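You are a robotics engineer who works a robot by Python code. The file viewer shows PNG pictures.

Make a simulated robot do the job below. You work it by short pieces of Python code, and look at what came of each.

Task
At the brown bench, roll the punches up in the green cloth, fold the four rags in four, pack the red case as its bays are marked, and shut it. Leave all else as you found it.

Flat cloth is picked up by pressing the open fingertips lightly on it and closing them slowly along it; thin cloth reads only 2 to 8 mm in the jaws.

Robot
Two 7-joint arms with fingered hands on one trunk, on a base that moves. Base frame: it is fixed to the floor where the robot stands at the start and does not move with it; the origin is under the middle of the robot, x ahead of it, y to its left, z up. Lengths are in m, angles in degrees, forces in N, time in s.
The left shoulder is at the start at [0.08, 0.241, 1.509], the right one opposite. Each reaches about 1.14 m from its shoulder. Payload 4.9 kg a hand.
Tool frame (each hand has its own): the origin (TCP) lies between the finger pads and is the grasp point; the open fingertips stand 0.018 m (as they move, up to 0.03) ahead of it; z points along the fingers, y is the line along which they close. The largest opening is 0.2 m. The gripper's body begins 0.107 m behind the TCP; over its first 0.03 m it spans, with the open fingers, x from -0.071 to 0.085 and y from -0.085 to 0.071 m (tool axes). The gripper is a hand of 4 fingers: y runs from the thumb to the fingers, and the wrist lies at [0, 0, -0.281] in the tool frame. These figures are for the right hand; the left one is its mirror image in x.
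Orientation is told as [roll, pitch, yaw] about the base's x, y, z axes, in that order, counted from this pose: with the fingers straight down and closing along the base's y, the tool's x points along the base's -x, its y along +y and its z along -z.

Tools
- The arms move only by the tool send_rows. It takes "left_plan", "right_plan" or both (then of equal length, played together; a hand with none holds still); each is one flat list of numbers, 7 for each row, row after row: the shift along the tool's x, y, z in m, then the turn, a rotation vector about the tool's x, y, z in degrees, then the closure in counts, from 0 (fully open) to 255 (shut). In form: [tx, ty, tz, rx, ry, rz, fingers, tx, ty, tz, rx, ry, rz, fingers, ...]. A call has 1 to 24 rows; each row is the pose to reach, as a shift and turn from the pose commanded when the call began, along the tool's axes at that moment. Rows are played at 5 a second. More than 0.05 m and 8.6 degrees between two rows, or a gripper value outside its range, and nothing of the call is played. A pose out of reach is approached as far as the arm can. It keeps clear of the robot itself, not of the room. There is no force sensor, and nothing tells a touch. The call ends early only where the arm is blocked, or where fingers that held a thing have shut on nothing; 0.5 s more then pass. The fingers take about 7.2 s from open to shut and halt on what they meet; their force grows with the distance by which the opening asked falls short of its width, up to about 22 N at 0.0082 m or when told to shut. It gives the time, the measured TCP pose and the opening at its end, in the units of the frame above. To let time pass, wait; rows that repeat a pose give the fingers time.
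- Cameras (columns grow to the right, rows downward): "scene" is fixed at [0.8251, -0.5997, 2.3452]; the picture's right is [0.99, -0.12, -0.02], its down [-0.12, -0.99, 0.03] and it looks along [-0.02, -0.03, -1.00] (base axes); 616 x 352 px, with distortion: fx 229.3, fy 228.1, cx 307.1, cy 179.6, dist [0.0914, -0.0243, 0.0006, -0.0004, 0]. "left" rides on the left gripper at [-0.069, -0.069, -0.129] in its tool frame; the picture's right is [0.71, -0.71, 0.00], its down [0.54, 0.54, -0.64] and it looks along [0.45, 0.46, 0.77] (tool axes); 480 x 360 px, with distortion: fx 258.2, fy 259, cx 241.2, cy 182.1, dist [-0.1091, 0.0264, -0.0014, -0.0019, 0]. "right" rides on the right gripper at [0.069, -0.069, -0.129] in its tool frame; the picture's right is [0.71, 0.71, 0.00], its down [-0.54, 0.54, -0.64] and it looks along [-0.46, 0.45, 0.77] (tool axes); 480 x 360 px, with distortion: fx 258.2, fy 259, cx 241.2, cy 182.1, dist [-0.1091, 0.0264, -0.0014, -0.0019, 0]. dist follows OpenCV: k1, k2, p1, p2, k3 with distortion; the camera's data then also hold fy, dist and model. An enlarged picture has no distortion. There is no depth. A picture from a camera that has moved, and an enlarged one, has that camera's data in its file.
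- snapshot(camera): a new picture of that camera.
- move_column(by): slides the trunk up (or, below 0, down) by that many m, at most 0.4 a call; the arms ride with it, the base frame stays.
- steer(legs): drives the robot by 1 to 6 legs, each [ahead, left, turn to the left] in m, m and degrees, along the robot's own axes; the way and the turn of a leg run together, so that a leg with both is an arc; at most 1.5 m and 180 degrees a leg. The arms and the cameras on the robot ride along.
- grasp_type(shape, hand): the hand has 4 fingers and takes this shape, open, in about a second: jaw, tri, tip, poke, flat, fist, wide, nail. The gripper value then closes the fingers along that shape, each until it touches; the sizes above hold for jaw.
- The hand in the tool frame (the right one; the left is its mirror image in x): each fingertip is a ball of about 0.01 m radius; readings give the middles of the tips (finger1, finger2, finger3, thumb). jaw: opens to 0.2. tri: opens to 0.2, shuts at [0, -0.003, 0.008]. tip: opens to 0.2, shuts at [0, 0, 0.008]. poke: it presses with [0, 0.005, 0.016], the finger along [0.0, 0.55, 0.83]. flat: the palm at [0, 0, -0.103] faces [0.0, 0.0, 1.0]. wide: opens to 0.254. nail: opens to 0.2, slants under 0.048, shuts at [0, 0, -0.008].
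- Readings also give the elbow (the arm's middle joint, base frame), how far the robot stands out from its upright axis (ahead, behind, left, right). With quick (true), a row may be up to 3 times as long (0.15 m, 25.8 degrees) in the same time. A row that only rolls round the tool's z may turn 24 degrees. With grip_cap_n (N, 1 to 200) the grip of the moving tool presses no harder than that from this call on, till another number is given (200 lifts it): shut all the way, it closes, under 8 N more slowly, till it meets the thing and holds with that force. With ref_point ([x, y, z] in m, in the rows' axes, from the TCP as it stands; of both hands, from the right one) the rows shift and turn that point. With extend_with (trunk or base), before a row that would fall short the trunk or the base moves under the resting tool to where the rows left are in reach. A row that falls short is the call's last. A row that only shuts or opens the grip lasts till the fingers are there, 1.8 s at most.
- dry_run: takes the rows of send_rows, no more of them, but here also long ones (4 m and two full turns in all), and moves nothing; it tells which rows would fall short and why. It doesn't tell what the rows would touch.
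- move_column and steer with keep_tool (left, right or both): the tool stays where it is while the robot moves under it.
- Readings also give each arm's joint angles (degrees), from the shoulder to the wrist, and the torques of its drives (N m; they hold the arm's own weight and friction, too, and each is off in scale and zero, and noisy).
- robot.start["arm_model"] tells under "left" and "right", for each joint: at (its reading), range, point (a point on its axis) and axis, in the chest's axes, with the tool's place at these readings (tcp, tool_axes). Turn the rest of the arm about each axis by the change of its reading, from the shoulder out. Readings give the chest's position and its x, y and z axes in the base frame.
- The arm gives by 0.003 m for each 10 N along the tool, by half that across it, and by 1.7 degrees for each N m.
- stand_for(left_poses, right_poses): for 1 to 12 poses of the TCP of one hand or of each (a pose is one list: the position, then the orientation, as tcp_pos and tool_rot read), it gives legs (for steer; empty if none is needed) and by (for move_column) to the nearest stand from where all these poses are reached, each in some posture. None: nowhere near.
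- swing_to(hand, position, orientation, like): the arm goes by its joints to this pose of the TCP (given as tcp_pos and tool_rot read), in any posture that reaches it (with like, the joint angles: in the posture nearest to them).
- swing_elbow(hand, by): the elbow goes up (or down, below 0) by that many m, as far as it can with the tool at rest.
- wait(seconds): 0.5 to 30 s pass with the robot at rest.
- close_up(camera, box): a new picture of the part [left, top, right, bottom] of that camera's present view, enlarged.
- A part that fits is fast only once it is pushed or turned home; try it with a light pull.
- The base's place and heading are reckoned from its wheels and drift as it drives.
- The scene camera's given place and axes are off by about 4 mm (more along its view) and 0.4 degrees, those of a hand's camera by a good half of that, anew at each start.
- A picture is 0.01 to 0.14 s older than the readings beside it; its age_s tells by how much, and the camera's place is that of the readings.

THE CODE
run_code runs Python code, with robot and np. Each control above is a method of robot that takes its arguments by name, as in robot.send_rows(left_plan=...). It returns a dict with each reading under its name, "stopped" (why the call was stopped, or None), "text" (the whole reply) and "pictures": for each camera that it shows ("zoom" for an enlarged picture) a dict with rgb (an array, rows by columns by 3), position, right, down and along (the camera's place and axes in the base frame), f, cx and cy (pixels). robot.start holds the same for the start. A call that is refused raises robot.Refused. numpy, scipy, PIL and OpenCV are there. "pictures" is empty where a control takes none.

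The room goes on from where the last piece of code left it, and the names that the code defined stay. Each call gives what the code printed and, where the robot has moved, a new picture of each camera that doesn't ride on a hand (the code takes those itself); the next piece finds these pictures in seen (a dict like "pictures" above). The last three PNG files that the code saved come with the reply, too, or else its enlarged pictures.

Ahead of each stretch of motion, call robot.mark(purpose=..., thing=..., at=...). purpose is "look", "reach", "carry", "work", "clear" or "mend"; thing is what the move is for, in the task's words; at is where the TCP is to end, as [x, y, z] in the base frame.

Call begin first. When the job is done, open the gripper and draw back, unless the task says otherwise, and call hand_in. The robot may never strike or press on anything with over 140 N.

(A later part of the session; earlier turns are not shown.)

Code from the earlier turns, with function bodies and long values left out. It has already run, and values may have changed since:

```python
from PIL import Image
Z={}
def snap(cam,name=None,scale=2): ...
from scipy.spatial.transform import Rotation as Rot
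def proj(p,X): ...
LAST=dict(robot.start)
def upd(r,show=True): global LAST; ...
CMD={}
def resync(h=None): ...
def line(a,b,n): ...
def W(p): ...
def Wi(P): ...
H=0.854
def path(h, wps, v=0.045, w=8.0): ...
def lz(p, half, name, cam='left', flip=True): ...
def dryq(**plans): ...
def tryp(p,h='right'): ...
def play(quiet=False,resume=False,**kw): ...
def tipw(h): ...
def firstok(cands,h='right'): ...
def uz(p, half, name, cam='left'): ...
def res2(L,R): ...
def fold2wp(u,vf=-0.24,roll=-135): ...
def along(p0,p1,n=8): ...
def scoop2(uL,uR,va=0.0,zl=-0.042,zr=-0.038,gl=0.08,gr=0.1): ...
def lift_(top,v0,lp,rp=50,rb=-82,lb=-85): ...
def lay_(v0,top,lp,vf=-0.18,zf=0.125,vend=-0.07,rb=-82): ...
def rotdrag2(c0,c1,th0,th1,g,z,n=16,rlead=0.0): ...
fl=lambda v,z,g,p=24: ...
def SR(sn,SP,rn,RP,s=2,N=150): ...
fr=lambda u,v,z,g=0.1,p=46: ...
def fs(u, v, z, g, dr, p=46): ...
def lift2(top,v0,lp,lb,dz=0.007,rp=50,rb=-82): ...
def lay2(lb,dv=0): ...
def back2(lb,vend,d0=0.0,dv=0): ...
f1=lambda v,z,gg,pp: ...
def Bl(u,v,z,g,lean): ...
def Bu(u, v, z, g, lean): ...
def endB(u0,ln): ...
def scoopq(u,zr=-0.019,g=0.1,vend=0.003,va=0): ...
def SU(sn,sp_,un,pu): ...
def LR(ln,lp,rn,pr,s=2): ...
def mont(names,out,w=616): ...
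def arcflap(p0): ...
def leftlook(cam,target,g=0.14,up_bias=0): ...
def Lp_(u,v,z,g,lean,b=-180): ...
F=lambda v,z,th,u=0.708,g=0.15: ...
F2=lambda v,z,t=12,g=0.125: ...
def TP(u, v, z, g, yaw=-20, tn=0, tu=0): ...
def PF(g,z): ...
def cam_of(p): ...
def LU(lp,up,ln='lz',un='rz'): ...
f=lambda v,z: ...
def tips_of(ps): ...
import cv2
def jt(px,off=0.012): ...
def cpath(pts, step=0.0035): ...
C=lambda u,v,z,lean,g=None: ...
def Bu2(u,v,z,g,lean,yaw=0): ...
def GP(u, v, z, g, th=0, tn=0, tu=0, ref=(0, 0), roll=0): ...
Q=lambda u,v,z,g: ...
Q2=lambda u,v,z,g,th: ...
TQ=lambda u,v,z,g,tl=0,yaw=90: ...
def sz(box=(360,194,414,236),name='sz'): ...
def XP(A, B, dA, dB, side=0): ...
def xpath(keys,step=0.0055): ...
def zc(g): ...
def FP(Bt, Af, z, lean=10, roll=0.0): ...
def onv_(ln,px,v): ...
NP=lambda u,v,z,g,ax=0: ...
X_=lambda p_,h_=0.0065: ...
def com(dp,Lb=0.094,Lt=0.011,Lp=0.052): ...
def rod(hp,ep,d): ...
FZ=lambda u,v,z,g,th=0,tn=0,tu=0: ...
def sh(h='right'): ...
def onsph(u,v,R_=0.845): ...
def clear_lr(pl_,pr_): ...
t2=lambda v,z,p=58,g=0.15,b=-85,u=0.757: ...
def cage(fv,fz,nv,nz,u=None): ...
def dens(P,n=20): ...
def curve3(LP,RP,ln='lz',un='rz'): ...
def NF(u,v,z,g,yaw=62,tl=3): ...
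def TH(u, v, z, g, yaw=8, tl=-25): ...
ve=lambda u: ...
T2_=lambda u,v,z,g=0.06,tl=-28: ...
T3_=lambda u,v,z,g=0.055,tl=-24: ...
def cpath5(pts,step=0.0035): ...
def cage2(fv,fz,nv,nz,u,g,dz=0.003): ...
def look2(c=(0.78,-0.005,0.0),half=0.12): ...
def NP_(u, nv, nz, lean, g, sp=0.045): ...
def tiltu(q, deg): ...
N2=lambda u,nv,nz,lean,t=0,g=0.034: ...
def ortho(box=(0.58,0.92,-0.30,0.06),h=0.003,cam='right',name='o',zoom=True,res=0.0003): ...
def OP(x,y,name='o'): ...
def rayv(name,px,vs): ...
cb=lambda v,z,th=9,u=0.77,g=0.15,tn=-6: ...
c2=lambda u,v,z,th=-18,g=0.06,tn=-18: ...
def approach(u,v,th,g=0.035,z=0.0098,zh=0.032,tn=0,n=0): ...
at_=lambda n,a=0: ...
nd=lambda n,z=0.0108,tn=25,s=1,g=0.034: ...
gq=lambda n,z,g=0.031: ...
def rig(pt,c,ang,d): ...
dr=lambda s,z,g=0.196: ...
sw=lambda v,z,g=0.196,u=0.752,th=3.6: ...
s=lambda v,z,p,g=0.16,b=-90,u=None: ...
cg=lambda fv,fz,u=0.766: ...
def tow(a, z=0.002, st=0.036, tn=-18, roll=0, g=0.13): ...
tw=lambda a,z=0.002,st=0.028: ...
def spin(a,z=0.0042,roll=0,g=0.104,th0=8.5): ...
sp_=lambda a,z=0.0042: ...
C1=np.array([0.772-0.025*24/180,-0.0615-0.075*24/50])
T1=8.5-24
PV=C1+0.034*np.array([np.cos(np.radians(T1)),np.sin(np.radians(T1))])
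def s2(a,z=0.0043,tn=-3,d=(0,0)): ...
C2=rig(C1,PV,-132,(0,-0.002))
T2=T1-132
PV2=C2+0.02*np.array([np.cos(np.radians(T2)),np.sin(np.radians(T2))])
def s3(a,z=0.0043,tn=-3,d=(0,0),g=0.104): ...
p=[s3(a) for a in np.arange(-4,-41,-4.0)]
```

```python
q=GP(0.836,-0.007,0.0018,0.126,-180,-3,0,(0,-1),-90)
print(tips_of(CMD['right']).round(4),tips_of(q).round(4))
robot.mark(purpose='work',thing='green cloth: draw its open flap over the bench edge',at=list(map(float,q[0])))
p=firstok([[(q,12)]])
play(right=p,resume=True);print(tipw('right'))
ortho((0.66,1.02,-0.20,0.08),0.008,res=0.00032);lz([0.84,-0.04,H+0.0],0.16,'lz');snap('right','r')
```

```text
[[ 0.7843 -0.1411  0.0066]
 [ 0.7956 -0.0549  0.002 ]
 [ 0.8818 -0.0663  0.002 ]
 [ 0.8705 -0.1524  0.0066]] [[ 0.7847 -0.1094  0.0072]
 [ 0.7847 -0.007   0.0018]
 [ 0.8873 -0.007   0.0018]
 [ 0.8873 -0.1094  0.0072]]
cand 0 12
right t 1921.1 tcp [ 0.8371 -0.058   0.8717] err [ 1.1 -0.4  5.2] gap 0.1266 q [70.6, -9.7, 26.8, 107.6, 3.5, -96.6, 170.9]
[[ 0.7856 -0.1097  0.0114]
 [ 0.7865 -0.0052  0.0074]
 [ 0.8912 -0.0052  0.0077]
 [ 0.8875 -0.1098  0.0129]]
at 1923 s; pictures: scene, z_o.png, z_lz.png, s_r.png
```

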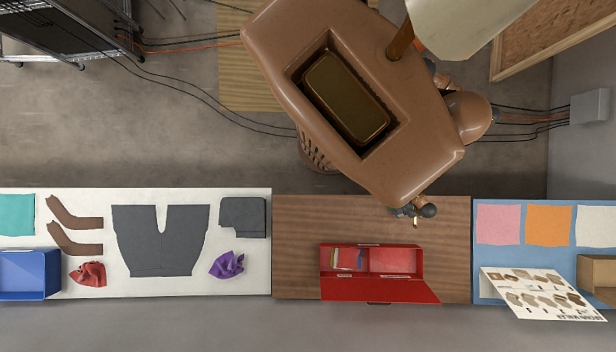

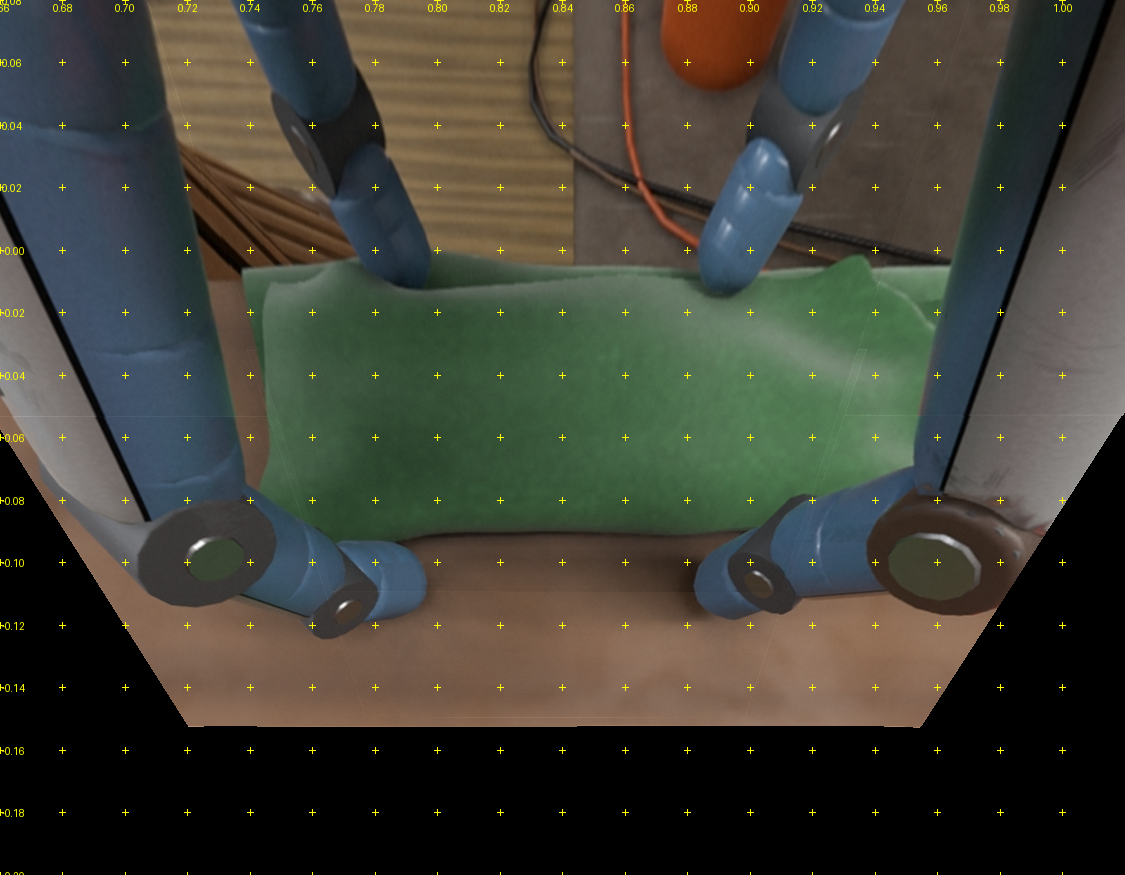

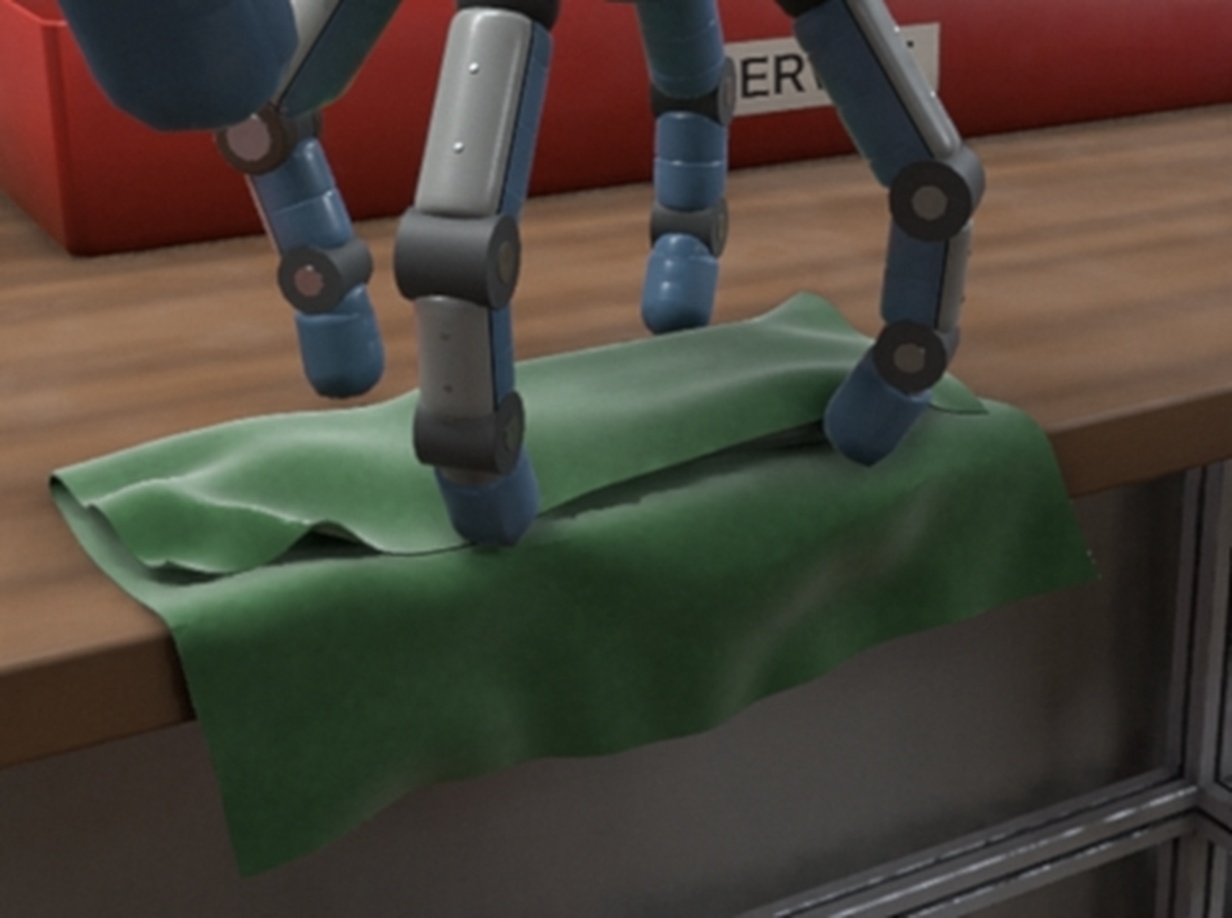

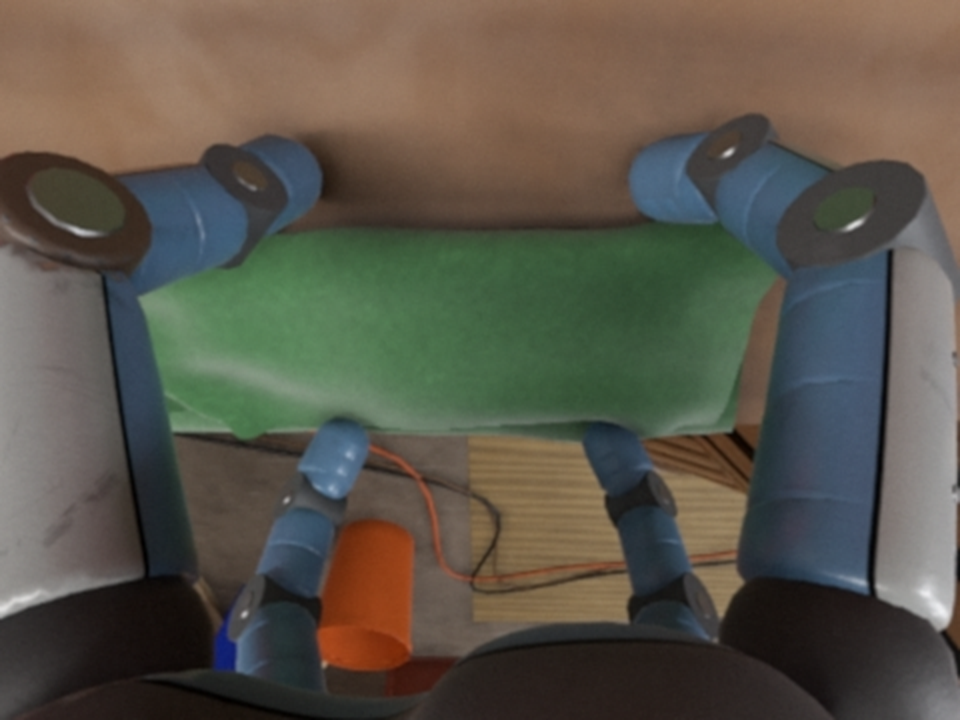

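```python
f_=lambda v,z,g:GP(0.836,v,z,g,-180,-3,0,(0,-1),-90)
p=firstok([[(f_(-0.007,0.016,0.120),1),(f_(-0.0185,0.019,0.103),3),(f_(-0.0185,0.0018,0.103),3)]])
play(right=p,resume=True);print(tipw('right'))
p=firstok([[(f_(-0.003,0.0018,0.106),5)]])
play(right=p,resume=True);print(tipw('right'))
ortho((0.66,1.02,-0.16,0.06),0.008,res=0.00032);lz([0.84,-0.03,H-0.01],0.16,'lz');snap('right','r')
```

```text
cand 0 7
right t 1924.7 tcp [ 0.8367 -0.0598  0.871 ] err [0.8 1.3 5. ] gap 0.1026 q [70.5, -9.3, 27.0, 107.0, 3.0, -96.7, 170.5]
[[ 0.7933 -0.1028  0.0107]
 [ 0.7929 -0.0167  0.0081]
 [ 0.8799 -0.0186  0.0087]
 [ 0.8802 -0.1034  0.0105]]
cand 0 5
right t 1926.5 tcp [ 0.8374 -0.0477  0.8717] err [ 1.3 -1.2  5.6] gap 0.1041 q [70.0, -10.9, 25.7, 108.6, 3.4, -96.4, 172.4]
[[ 0.7942 -0.0917  0.0119]
 [ 0.7941 -0.0045  0.0076]
 [ 0.8812 -0.0043  0.0087]
 [ 0.8808 -0.0924  0.0124]]
at 1928 s; pictures: scene, z_o.png, z_lz.png, s_r.png
```

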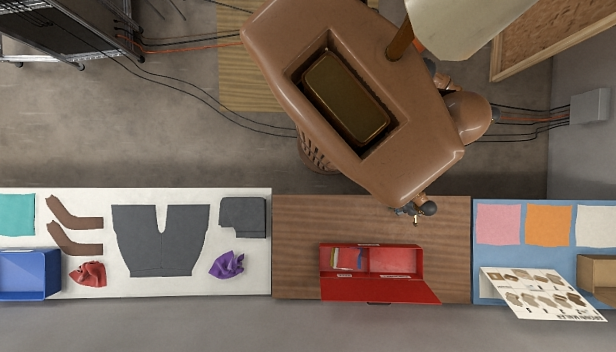

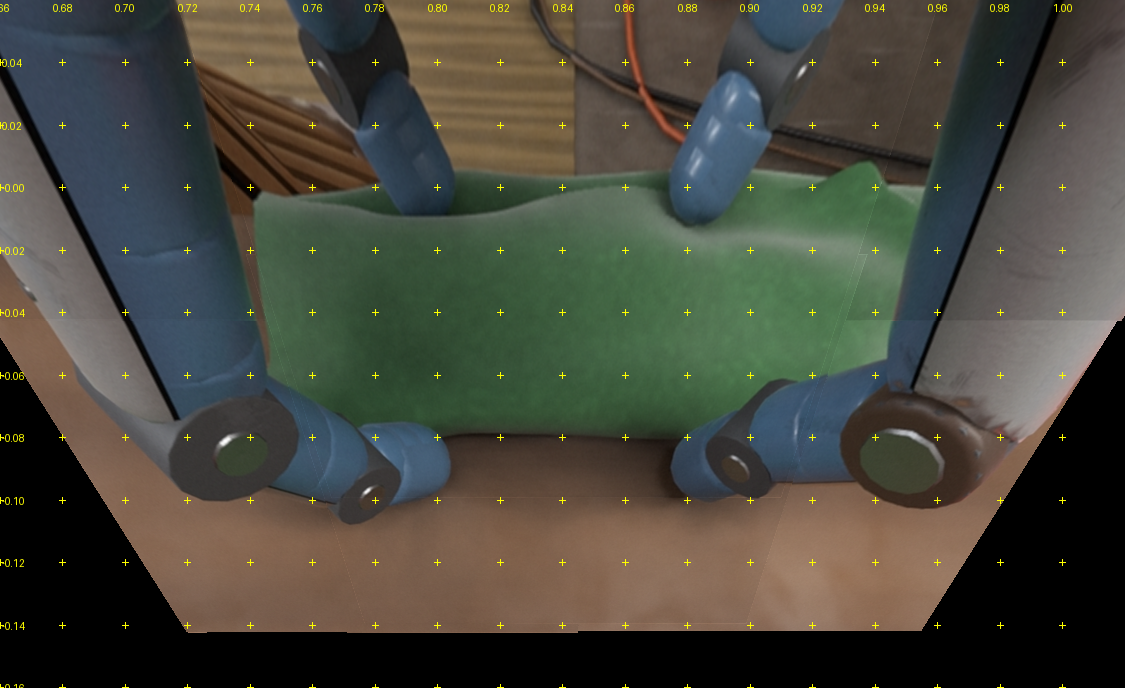

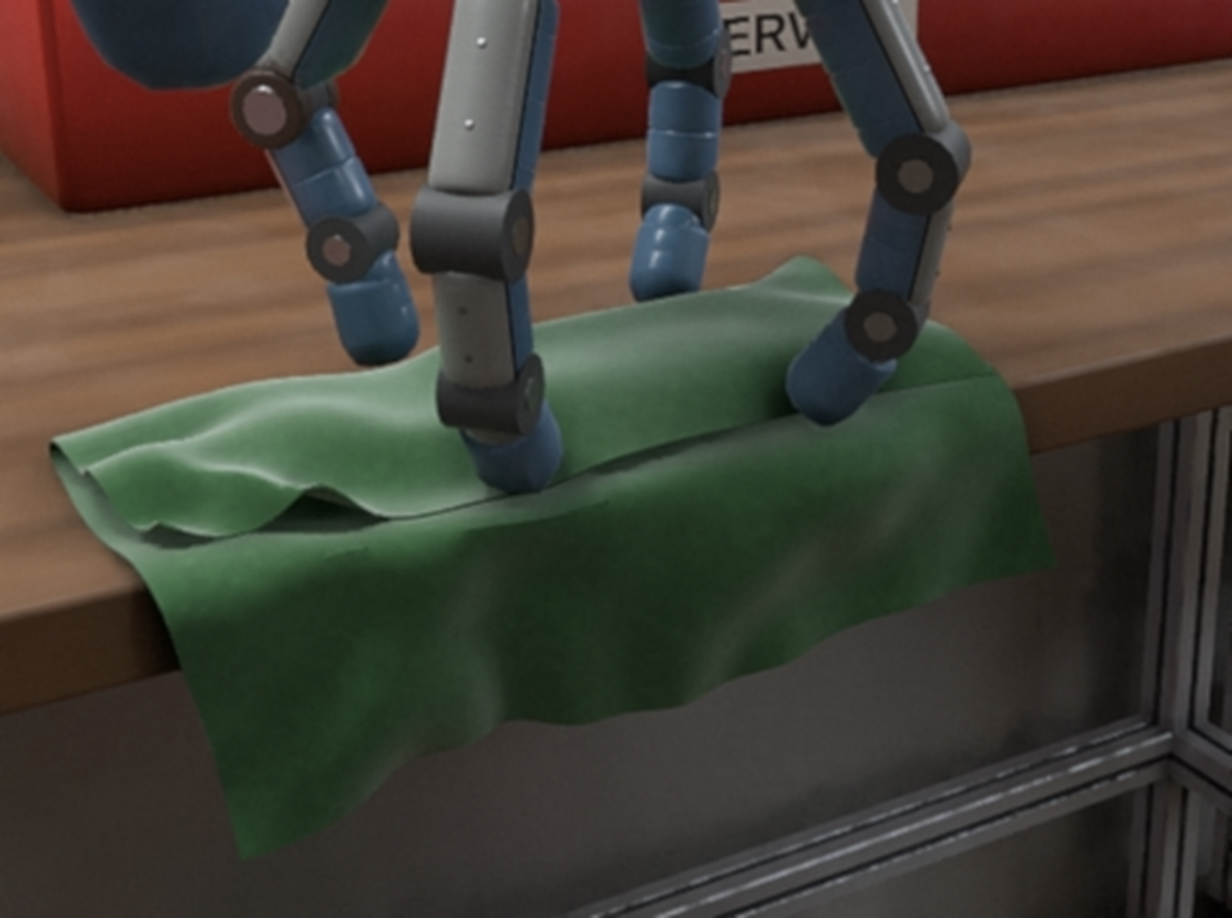

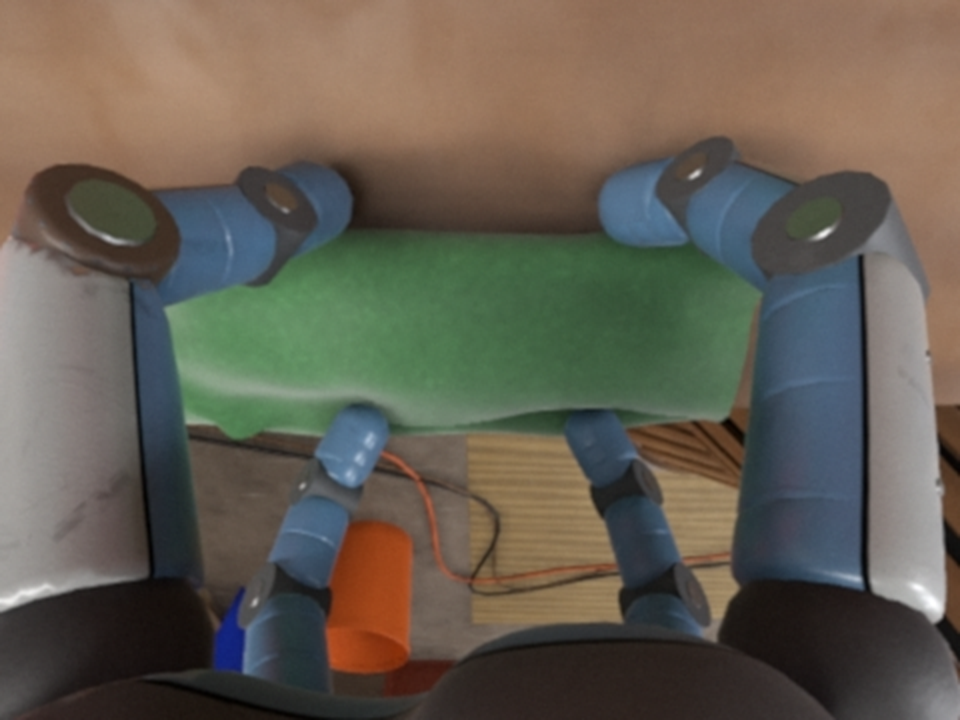

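```python
print(np.degrees(Rot.from_matrix(GP(0.86,0,0,0.1,0,78)[1].T@s(0,0,12)[1]).magnitude()))
U0=0.858;gg=0.17
pre=[GP(0.836,-0.047,0.045,0.108,0,3,0,(0,0),-270)]
for k in range(1,34):
    f=k/33;pre.append(GP(0.836+0.02*f,-0.047+0.10*f**1.5,0.05+0.06*np.sin(np.pi*min(f*0.9,1)*0.8),0.108+0.062*min(1,f*1.3),0,3+22*f**2,0,(0,0),-270+264*f))
wp=[(pre[0],2)]+pre[1:]+[s(0.12,-0.03,45,gg),s(0.06,-0.085,20,gg),s(0.03,-0.092,12,gg)]
pr=path('right',wp,w=8.4);print(len(pr),clear_lr(CMD['left'],pr))
for i in range(0,len(pr),4):print(tips_of(pr[i])[:,2].min().round(3),tips_of(pr[i])[tips_of(pr[i])[:,2].argmin(),1].round(3),end=' | ')
print(tryp(pr))
for cam in [(1.17,0.41,0.19),(1.16,0.36,0.17),(1.12,0.44,0.2)]:
    ql=leftlook(cam,(0.86,-0.05,0.0),0.16);print(cam,tryp(path('left',[ql]),'left'),clear_lr(ql,pr))
```

```text
2.7056420940746645e-14
42 -0.02119781045048766
0.022 -0.003 | 0.059 0.018 | 0.073 0.033 | 0.086 0.028 | 0.091 0.062 | 0.093 0.078 | 0.094 0.078 | 0.079 0.116 | 0.068 0.124 | 0.001 0.12 | -0.085 0.06 | ['right hand would fall short: row 13, 14, 15, 16, 17, 18, 19, 20, 21 (row 13: joint 1, 7 at its end (1 is at the shoulder); short by 0.004 m and 173.0 '] right hand would fall short: row 13, 14, 15, 16, 17, 18, 19, 20, 21 (row 13: joint 1, 7 at its end (1 is at the shoulder); short by 0.004 m and 173.0 degrees; another posture of the arm reaches the last pose; with extend_with the robot looks for a place from which the rows are in reach)
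False
['left hand would fall short: row 1, 2, 3 (row 1: the arm is stretched; short by 0.028 m and 1.0 degrees; no clear posture reaches the last pose from he'] left hand would fall short: row 1, 2, 3 (row 1: the arm is stretched; short by 0.028 m and 1.0 degrees; no clear posture reaches the last pose from here; it does with the base 0.071 m ahead and -0.071 to the left and the trunk moved by -0.3; with extend_with the robot looks for a place from which the rows are in reach)
(1.17, 0.41, 0.19) False 0.07495580778066618
['left hand would fall short: row 1, 2, 3 (row 1: the arm is stretched; short by 0.028 m and 1.0 degrees; no clear posture reaches the last pose from he'] left hand would fall short: row 1, 2, 3 (row 1: the arm is stretched; short by 0.028 m and 1.0 degrees; no clear posture reaches the last pose from here; it does with the base 0.071 m ahead and -0.071 to the left and the trunk moved by -0.3; with extend_with the robot looks for a place from which the rows are in reach)
(1.16, 0.36, 0.17) False 0.05191338469547789
['left hand would fall short: row 1, 2 (row 1: the arm is stretched; short by 0.024 m and 1.0 degrees; the last pose is in reach with the trunk moved by'] left hand would fall short: row 1, 2 (row 1: the arm is stretched; short by 0.024 m and 1.0 degrees; the last pose is in reach with the trunk moved by -0.1 m; with extend_with the robot looks for a place from which the rows are in reach)
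(1.12, 0.44, 0.2) False 0.03884845296763763
at 1928 s; pictures: scene
```

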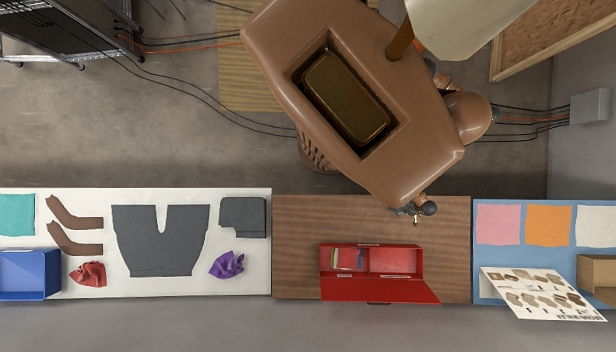

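```python
print({k:v for k,v in LAST.items() if 'chest' in k or 'elbow' in k or 'column' in k or 'trunk' in k})
print(Wi(np.array(LAST['left_elbow']))-[0,0,H] if 'left_elbow' in LAST else list(LAST.keys()))
def leftlook2(cam,target,roll=0,g=0.16):
    P,R,c_=leftlook(cam,target,g);o=W([cam[0],cam[1],H+cam[2]]);t=W([target[0],target[1],H+target[2]])-o;t/=np.linalg.norm(t)
    Q=Rot.from_rotvec(np.radians(roll)*t).as_matrix();return [o+Q@(P-o),Q@R,c_]
sc=[s(0.06,-0.085,20,gg),s(-0.015,-0.09,12,gg),s(0.012,-0.02,12,gg),s(0.0,0.03,12,gg)]+pr[30:]
for cam in [(1.2,0.36,0.19),(1.16,0.41,0.2),(1.14,0.42,0.24)]:
    for roll in (-60,-40,-20,0,20,40,60):
        ql=leftlook2(cam,(0.86,-0.04,0.0),roll);t=dryq(left=path('left',[ql])[:24])
        print(cam,roll,'every row' in t[0],round(clear_lr(ql,sc),3),(Wi(ql[0]-0.281*ql[1][:,2])-[0,0,H]).round(2))
```

```text
{'left_elbow': [1.337, -0.246, 1.352], 'right_elbow': [1.202, -0.492, 1.132], 'trunk travel left (down, up)': [-0.596, 0.244], 'chest position': [1.0514, -0.3569, 1.5782], 'chest axes': [[0.8141, 0.5807, -0.0015], [-0.5807, 0.8141, 0.0026], [0.0027, -0.0013, 1.0]]}
[0.6888 0.5567 0.498 ]
(1.2, 0.36, 0.19) -60 False 0.117 [1.33 0.28 0.29]
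(1.2, 0.36, 0.19) -40 False 0.103 [1.29 0.29 0.33]
(1.2, 0.36, 0.19) -20 False 0.094 [1.24 0.32 0.36]
(1.2, 0.36, 0.19) 0 False 0.088 [1.19 0.35 0.37]
(1.2, 0.36, 0.19) 20 False 0.088 [1.15 0.4  0.36]
(1.2, 0.36, 0.19) 40 False 0.088 [1.12 0.44 0.33]
(1.2, 0.36, 0.19) 60 False 0.097 [1.1  0.47 0.29]
(1.16, 0.41, 0.2) -60 False 0.099 [1.3  0.34 0.3 ]
(1.16, 0.41, 0.2) -40 False 0.094 [1.25 0.35 0.34]
(1.16, 0.41, 0.2) -20 False 0.075 [1.21 0.37 0.37]
(1.16, 0.41, 0.2) 0 False 0.063 [1.15 0.4  0.38]
(1.16, 0.41, 0.2) 20 False 0.059 [1.11 0.44 0.37]
(1.16, 0.41, 0.2) 40 False 0.06 [1.07 0.48 0.34]
(1.16, 0.41, 0.2) 60 False 0.068 [1.05 0.51 0.3 ]
(1.14, 0.42, 0.24) -60 False 0.089 [1.27 0.35 0.34]
(1.14, 0.42, 0.24) -40 False 0.079 [1.23 0.36 0.38]
(1.14, 0.42, 0.24) -20 False 0.062 [1.18 0.38 0.41]
(1.14, 0.42, 0.24) 0 False 0.052 [1.13 0.4  0.42]
(1.14, 0.42, 0.24) 20 True 0.049 [1.08 0.44 0.41]
(1.14, 0.42, 0.24) 40 True 0.048 [1.04 0.47 0.38]
(1.14, 0.42, 0.24) 60 False 0.058 [1.02 0.51 0.34]
at 1928 s; pictures: scene
```

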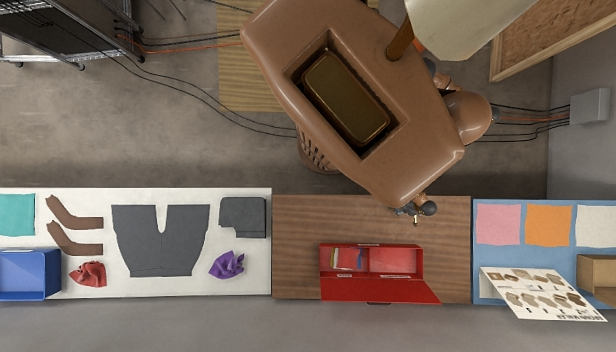

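```python
pre=[GP(0.836,-0.047,0.045,0.108,0,3,0,(0,0),-270)]
for k in range(1,34):
    f=k/33;pre.append(GP(0.836+0.02*f,-0.047+0.10*f**1.5,0.05+0.12*np.sin(np.pi*f/2),0.108+0.062*min(1,f*1.3),0,3+22*f**2,0,(0,0),-270+264*f))
pr=path('right',[(pre[0],2)]+pre[1:],w=8.4);print(len(pr))
def rows_unw(h,poses):
    P0,R0_,_=CMD[h];out=[];prev=np.zeros(3)
    for P,R,g in poses:
        r=Rot.from_matrix(R0_.T@R).as_rotvec(degrees=True);n=np.linalg.norm(r)
        if n>1e-6:
            c=[r,r*(n-360)/n];r=min(c,key=lambda x:np.linalg.norm(x-prev))
        prev=r;out+=list(R0_.T@(P-P0))+list(r)+[float(np.clip(g,0,255))]
    return [float(x) for x in out]
print(robot.dry_run(right_plan=rows_unw('right',pr[::2]))['text'][:300])
for cam in [(1.17,0.40,0.28),(1.18,0.38,0.28),(1.16,0.41,0.27),(1.15,0.41,0.26)]:
    for roll in (10,20,30):
        ql=leftlook2(cam,(0.86,-0.04,0.07),roll);t=dryq(left=path('left',[ql])[:24])
        ql2=[ql[0]-[0,0,0.07],ql[1],ql[2]]
        print(cam,roll,'every row' in t[0],round(clear_lr(ql2,sc),3))
```

```text
35
every row is in reach
right fingertips at the last pose, as now bent (base frame): [[1.41, -0.718, 1.004], [1.497, -0.736, 1.008], [1.479, -0.814, 1.044], [1.392, -0.795, 1.041]]
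(1.17, 0.4, 0.28) 10 False 0.068
(1.17, 0.4, 0.28) 20 False 0.067
(1.17, 0.4, 0.28) 30 True 0.066
(1.18, 0.38, 0.28) 10 False 0.074
(1.18, 0.38, 0.28) 20 False 0.073
(1.18, 0.38, 0.28) 30 False 0.071
(1.16, 0.41, 0.27) 10 False 0.061
(1.16, 0.41, 0.27) 20 True 0.059
(1.16, 0.41, 0.27) 30 True 0.059
(1.15, 0.41, 0.26) 10 False 0.053
(1.15, 0.41, 0.26) 20 True 0.051
(1.15, 0.41, 0.26) 30 True 0.051
at 1928 s; pictures: scene
```

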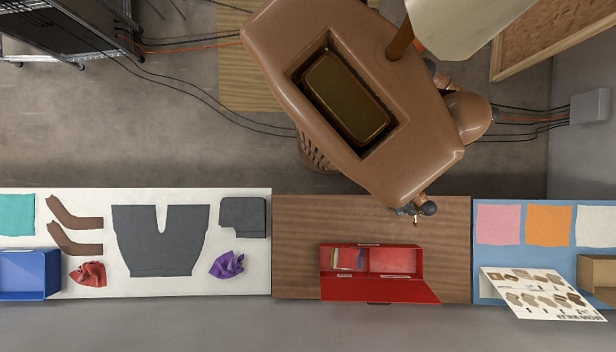

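```python
ql=leftlook2((1.16,0.41,0.27),(0.86,-0.04,0.07),25)
pl=line(CMD['left'],ql,14)
robot.mark(purpose='reach',thing='green cloth: outer flap, from below',at=list(map(float,s(0.0,-0.09,12,gg)[0])))
play(right=pr,left=pl,resume=True)
r=upd(robot.move_column(by=-0.07));resync();print(r['stopped'],tipw('right'),r['right_joint angles'],r['left_joint angles'])
uz([0.86,-0.03,H-0.01],0.16,'lz');ortho((0.68,1.02,-0.14,0.06),0.008,res=0.0003)
```

```text
left t 1935.9 tcp [1.0812 0.2836 1.0617] err [ 0.4  0.1 -0. ] gap 0.159 q [-49.3, 59.6, -32.7, 26.3, 64.1, -74.7, -169.7]
right t 1935.9 tcp [0.8559 0.0566 1.0316] err [-0.1  0.2  0.3] gap 0.1692 q [66.5, -24.6, 2.4, 139.0, -21.9, -101.7, -72.6]
None [[ 0.7965  0.1198  0.0696]
 [ 0.9289  0.1069  0.0756]
 [ 0.9156 -0.0137  0.1317]
 [ 0.7818 -0.0009  0.1266]] [66.7, -24.5, 2.3, 139.1, -21.9, -101.7, -72.5] [-49.1, 59.8, -33.6, 26.3, 64.8, -74.6, -169.7]
at 1937 s; pictures: scene, z_lz.png, z_o.png
```

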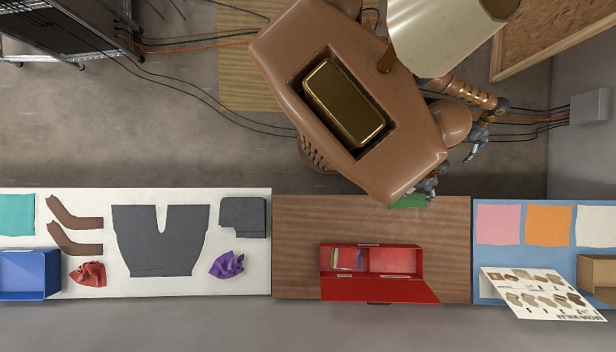

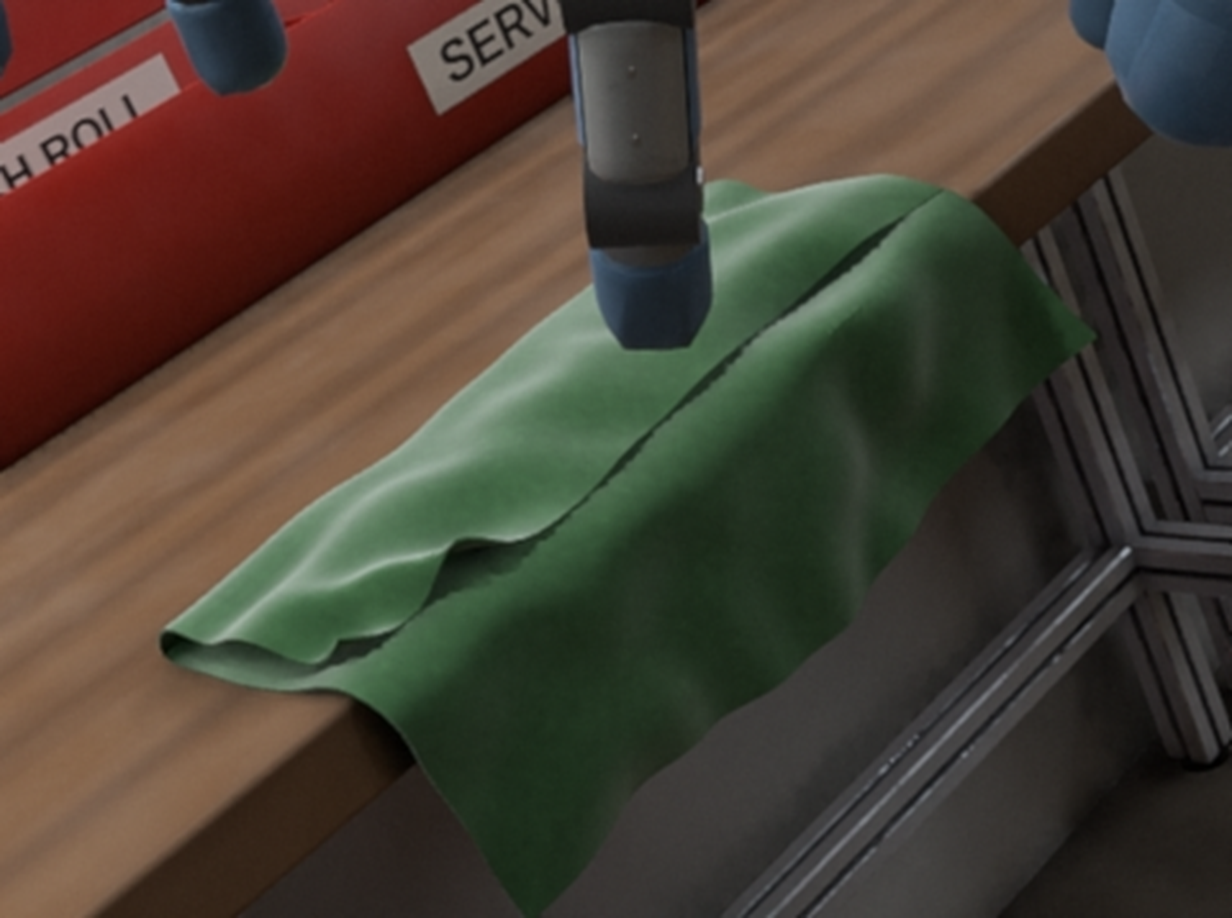

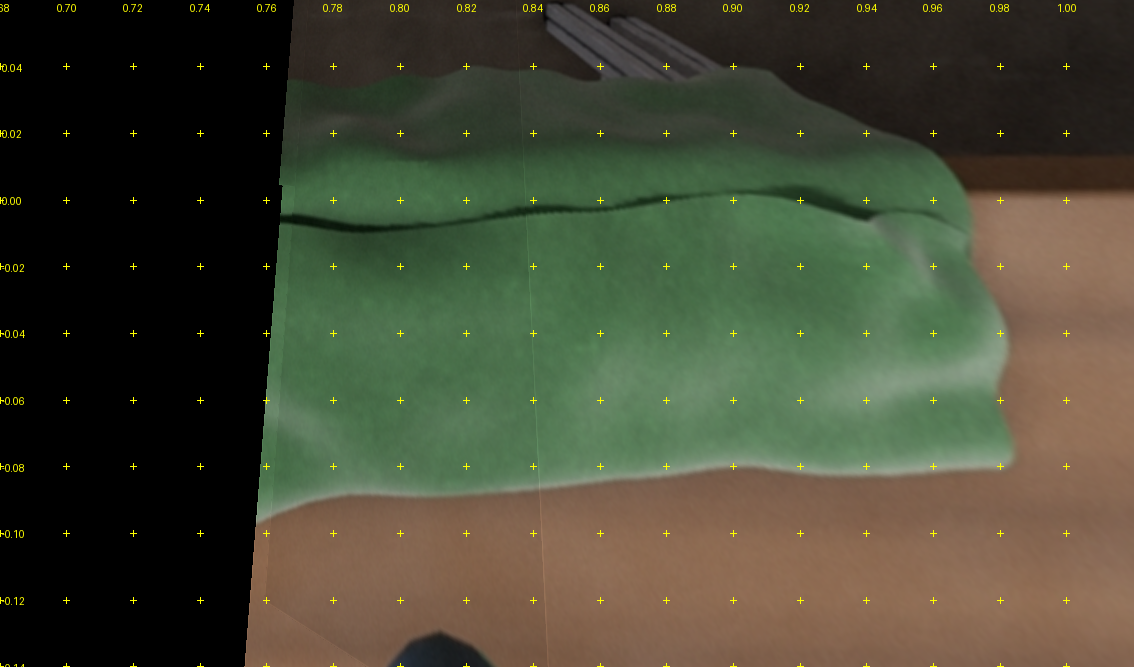

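```python
def lv(p,half,name='lz',cam='left',Wd=1232,Ht=860):
    p=np.array([p[0],p[1],p[2]+H]);X=W(p)
    pic=robot.snapshot(camera=cam)['pictures'][cam];c=proj(pic,X)[0];h,w=pic['rgb'].shape[:2]
    d=np.linalg.norm(X-pic['position']);hx=min(max(1.15*half/d*pic['f'],w/12),w/2);hy=hx*h/w
    x0=np.clip(c[0]-hx,0,w-2*hx);y0=np.clip(c[1]-hy,0,h-2*hy)
    z=robot.close_up(camera=cam,box=[int(x0),int(y0),int(x0+2*hx),int(y0+2*hy)])['pictures']['zoom']
    al=(X-z['position'])/d;rt=np.cross(al,[0,0,1.]);rt/=np.linalg.norm(rt);dn=np.cross(al,rt);f=Wd/2/(half/d)
    U,V=np.meshgrid((np.arange(Wd)-Wd/2)/f,(np.arange(Ht)-Ht/2)/f);D=al+U[...,None]*rt+V[...,None]*dn
    a=D@z['along'];mx=(D@z['right'])/a*z['f']+z['cx'];my=(D@z['down'])/a*z.get('fy',z['f'])+z['cy']
    img=cv2.remap(np.ascontiguousarray(z['rgb']),mx.astype('f4'),my.astype('f4'),cv2.INTER_CUBIC)
    Z[name]=dict(rgb=img,position=z['position'],right=rt,down=dn,along=al,f=f,cx=Wd/2,cy=Ht/2)
    Image.fromarray(img).save(f'z_{name}.png')
U0=0.858;gg=0.17
p=firstok([[s(0.12,-0.02,45,gg),s(0.08,-0.075,22,gg),s(0.045,-0.090,12,gg)]])
print(clear_lr(CMD['left'],p))
if p:
    play(right=p,resume=True);print(tipw('right'))
    lv([0.86,-0.01,-0.02],0.15);lv([0.86,0.0,-0.03],0.13,'rz','right')
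```

```text
cand 0 8
0.05942499693020721
right t 1939.4 tcp [0.8583 0.0397 0.8309] err [ 0.4  0.8 -0.1] gap 0.1692 q [66.7, -25.8, -14.5, 92.4, -88.7, -77.6, -24.2]
[[ 0.7916  0.0464 -0.0902]
 [ 0.9248  0.0457 -0.0901]
 [ 0.9255  0.0173  0.0405]
 [ 0.791   0.0186  0.0411]]
at 1939 s; pictures: scene, z_lz.png, z_rz.png
```

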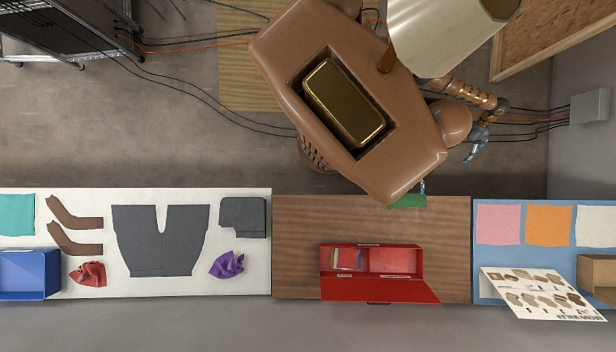

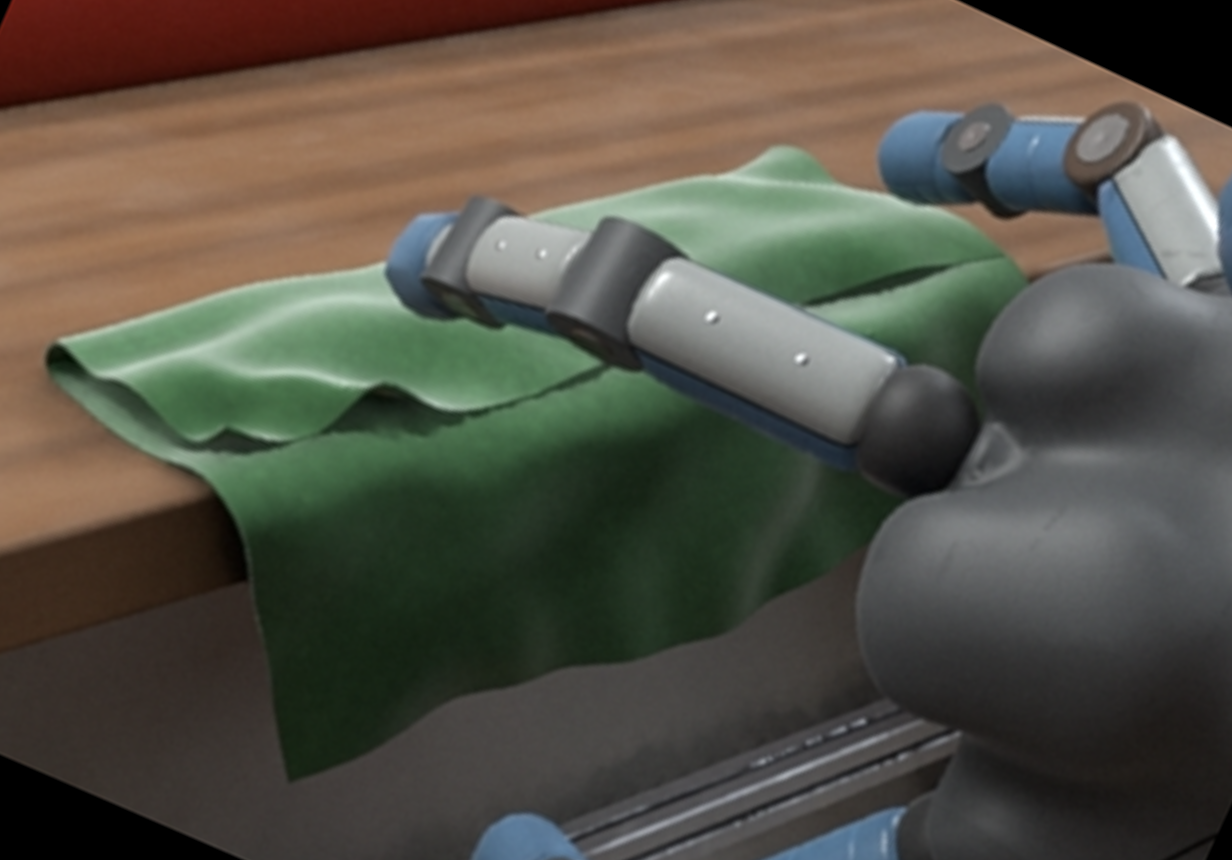

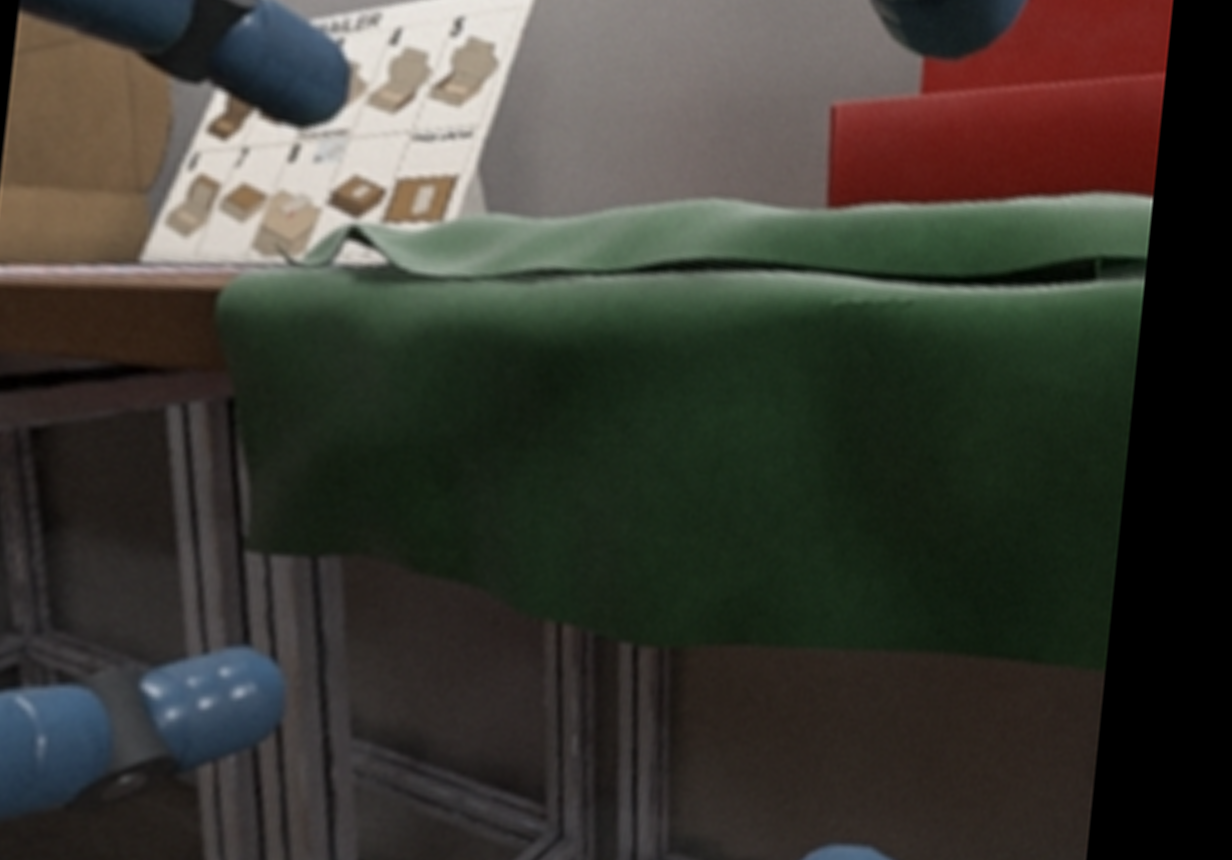

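```python
LPs=[(290,780),(380,745),(460,700),(560,668),(640,657),(720,635),(770,600),(865,545)]
RPs=[(245,550),(350,555),(470,585),(560,622),(660,645),(800,647),(950,653),(1100,667)]
hem=curve3(LPs,RPs)
for px in [(1097,268),(700,200),(950,205),(1090,195),(500,215)]:print(px,rayv('rz',px,[-0.02,-0.03,-0.045]))
```

```text
(245, 550) [290. 780.] [ 0.9652  0.0141 -0.0694] 0.0002
(350, 555) [444. 709.] [ 0.9257  0.0146 -0.0643] 0.0
(470, 585) [584. 665.] [ 0.8877  0.0158 -0.0645] 0.0
(560, 622) [535. 676.] [ 0.8833 -0.0122 -0.0817] 0.0
(660, 645) [735. 624.] [ 0.8413  0.0146 -0.0686] 0.0
(800, 647) [813. 575.] [ 0.814   0.0117 -0.0641] 0.0
(950, 653) [865. 545.] [ 0.7897  0.004  -0.064 ] 0.0013
(1100, 667) [865. 545.] [ 0.7684 -0.0197 -0.0748] 0.0054
(1097, 268) [[0.773, -0.02, 0.004], [0.774, -0.03, 0.004], [0.775, -0.045, 0.004]]
(700, 200) [[0.851, -0.02, 0.018], [0.856, -0.03, 0.019], [0.863, -0.045, 0.02]]
(950, 205) [[0.799, -0.02, 0.015], [0.801, -0.03, 0.016], [0.804, -0.045, 0.017]]
(1090, 195) [[0.776, -0.02, 0.016], [0.776, -0.03, 0.017], [0.778, -0.045, 0.018]]
(500, 215) [[0.905, -0.02, 0.016], [0.913, -0.03, 0.017], [0.925, -0.045, 0.018]]
at 1939 s; pictures: none, as the robot has not moved
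```

```python
wp=[(s(-0.012,-0.086,12,gg),4),(s(-0.012,-0.056,12,gg),3),(s(-0.002,-0.049,12,gg),1),(s(0.011,-0.044,12,gg),2),(s(0.013,-0.016,12,gg),3)]
p=firstok([wp]);print(clear_lr(CMD['left'],p))
play(right=p,resume=True);print(tipw('right'))
lv([0.86,-0.01,-0.01],0.15);lv([0.84,0.0,-0.01],0.14,'rz','right')
```

```text
cand 0 13
0.06370102795236586
right t 1942.4 tcp [0.8578 0.0072 0.9043] err [-0.2  0.3 -0.7] gap 0.1692 q [70.3, -29.4, -12.4, 105.9, -87.2, -72.3, -35.3]
[[ 0.7911  0.0143 -0.0168]
 [ 0.9242  0.0136 -0.0167]
 [ 0.9251 -0.0156  0.1138]
 [ 0.7905 -0.0142  0.1145]]
at 1942 s; pictures: scene, z_lz.png, z_rz.png
```

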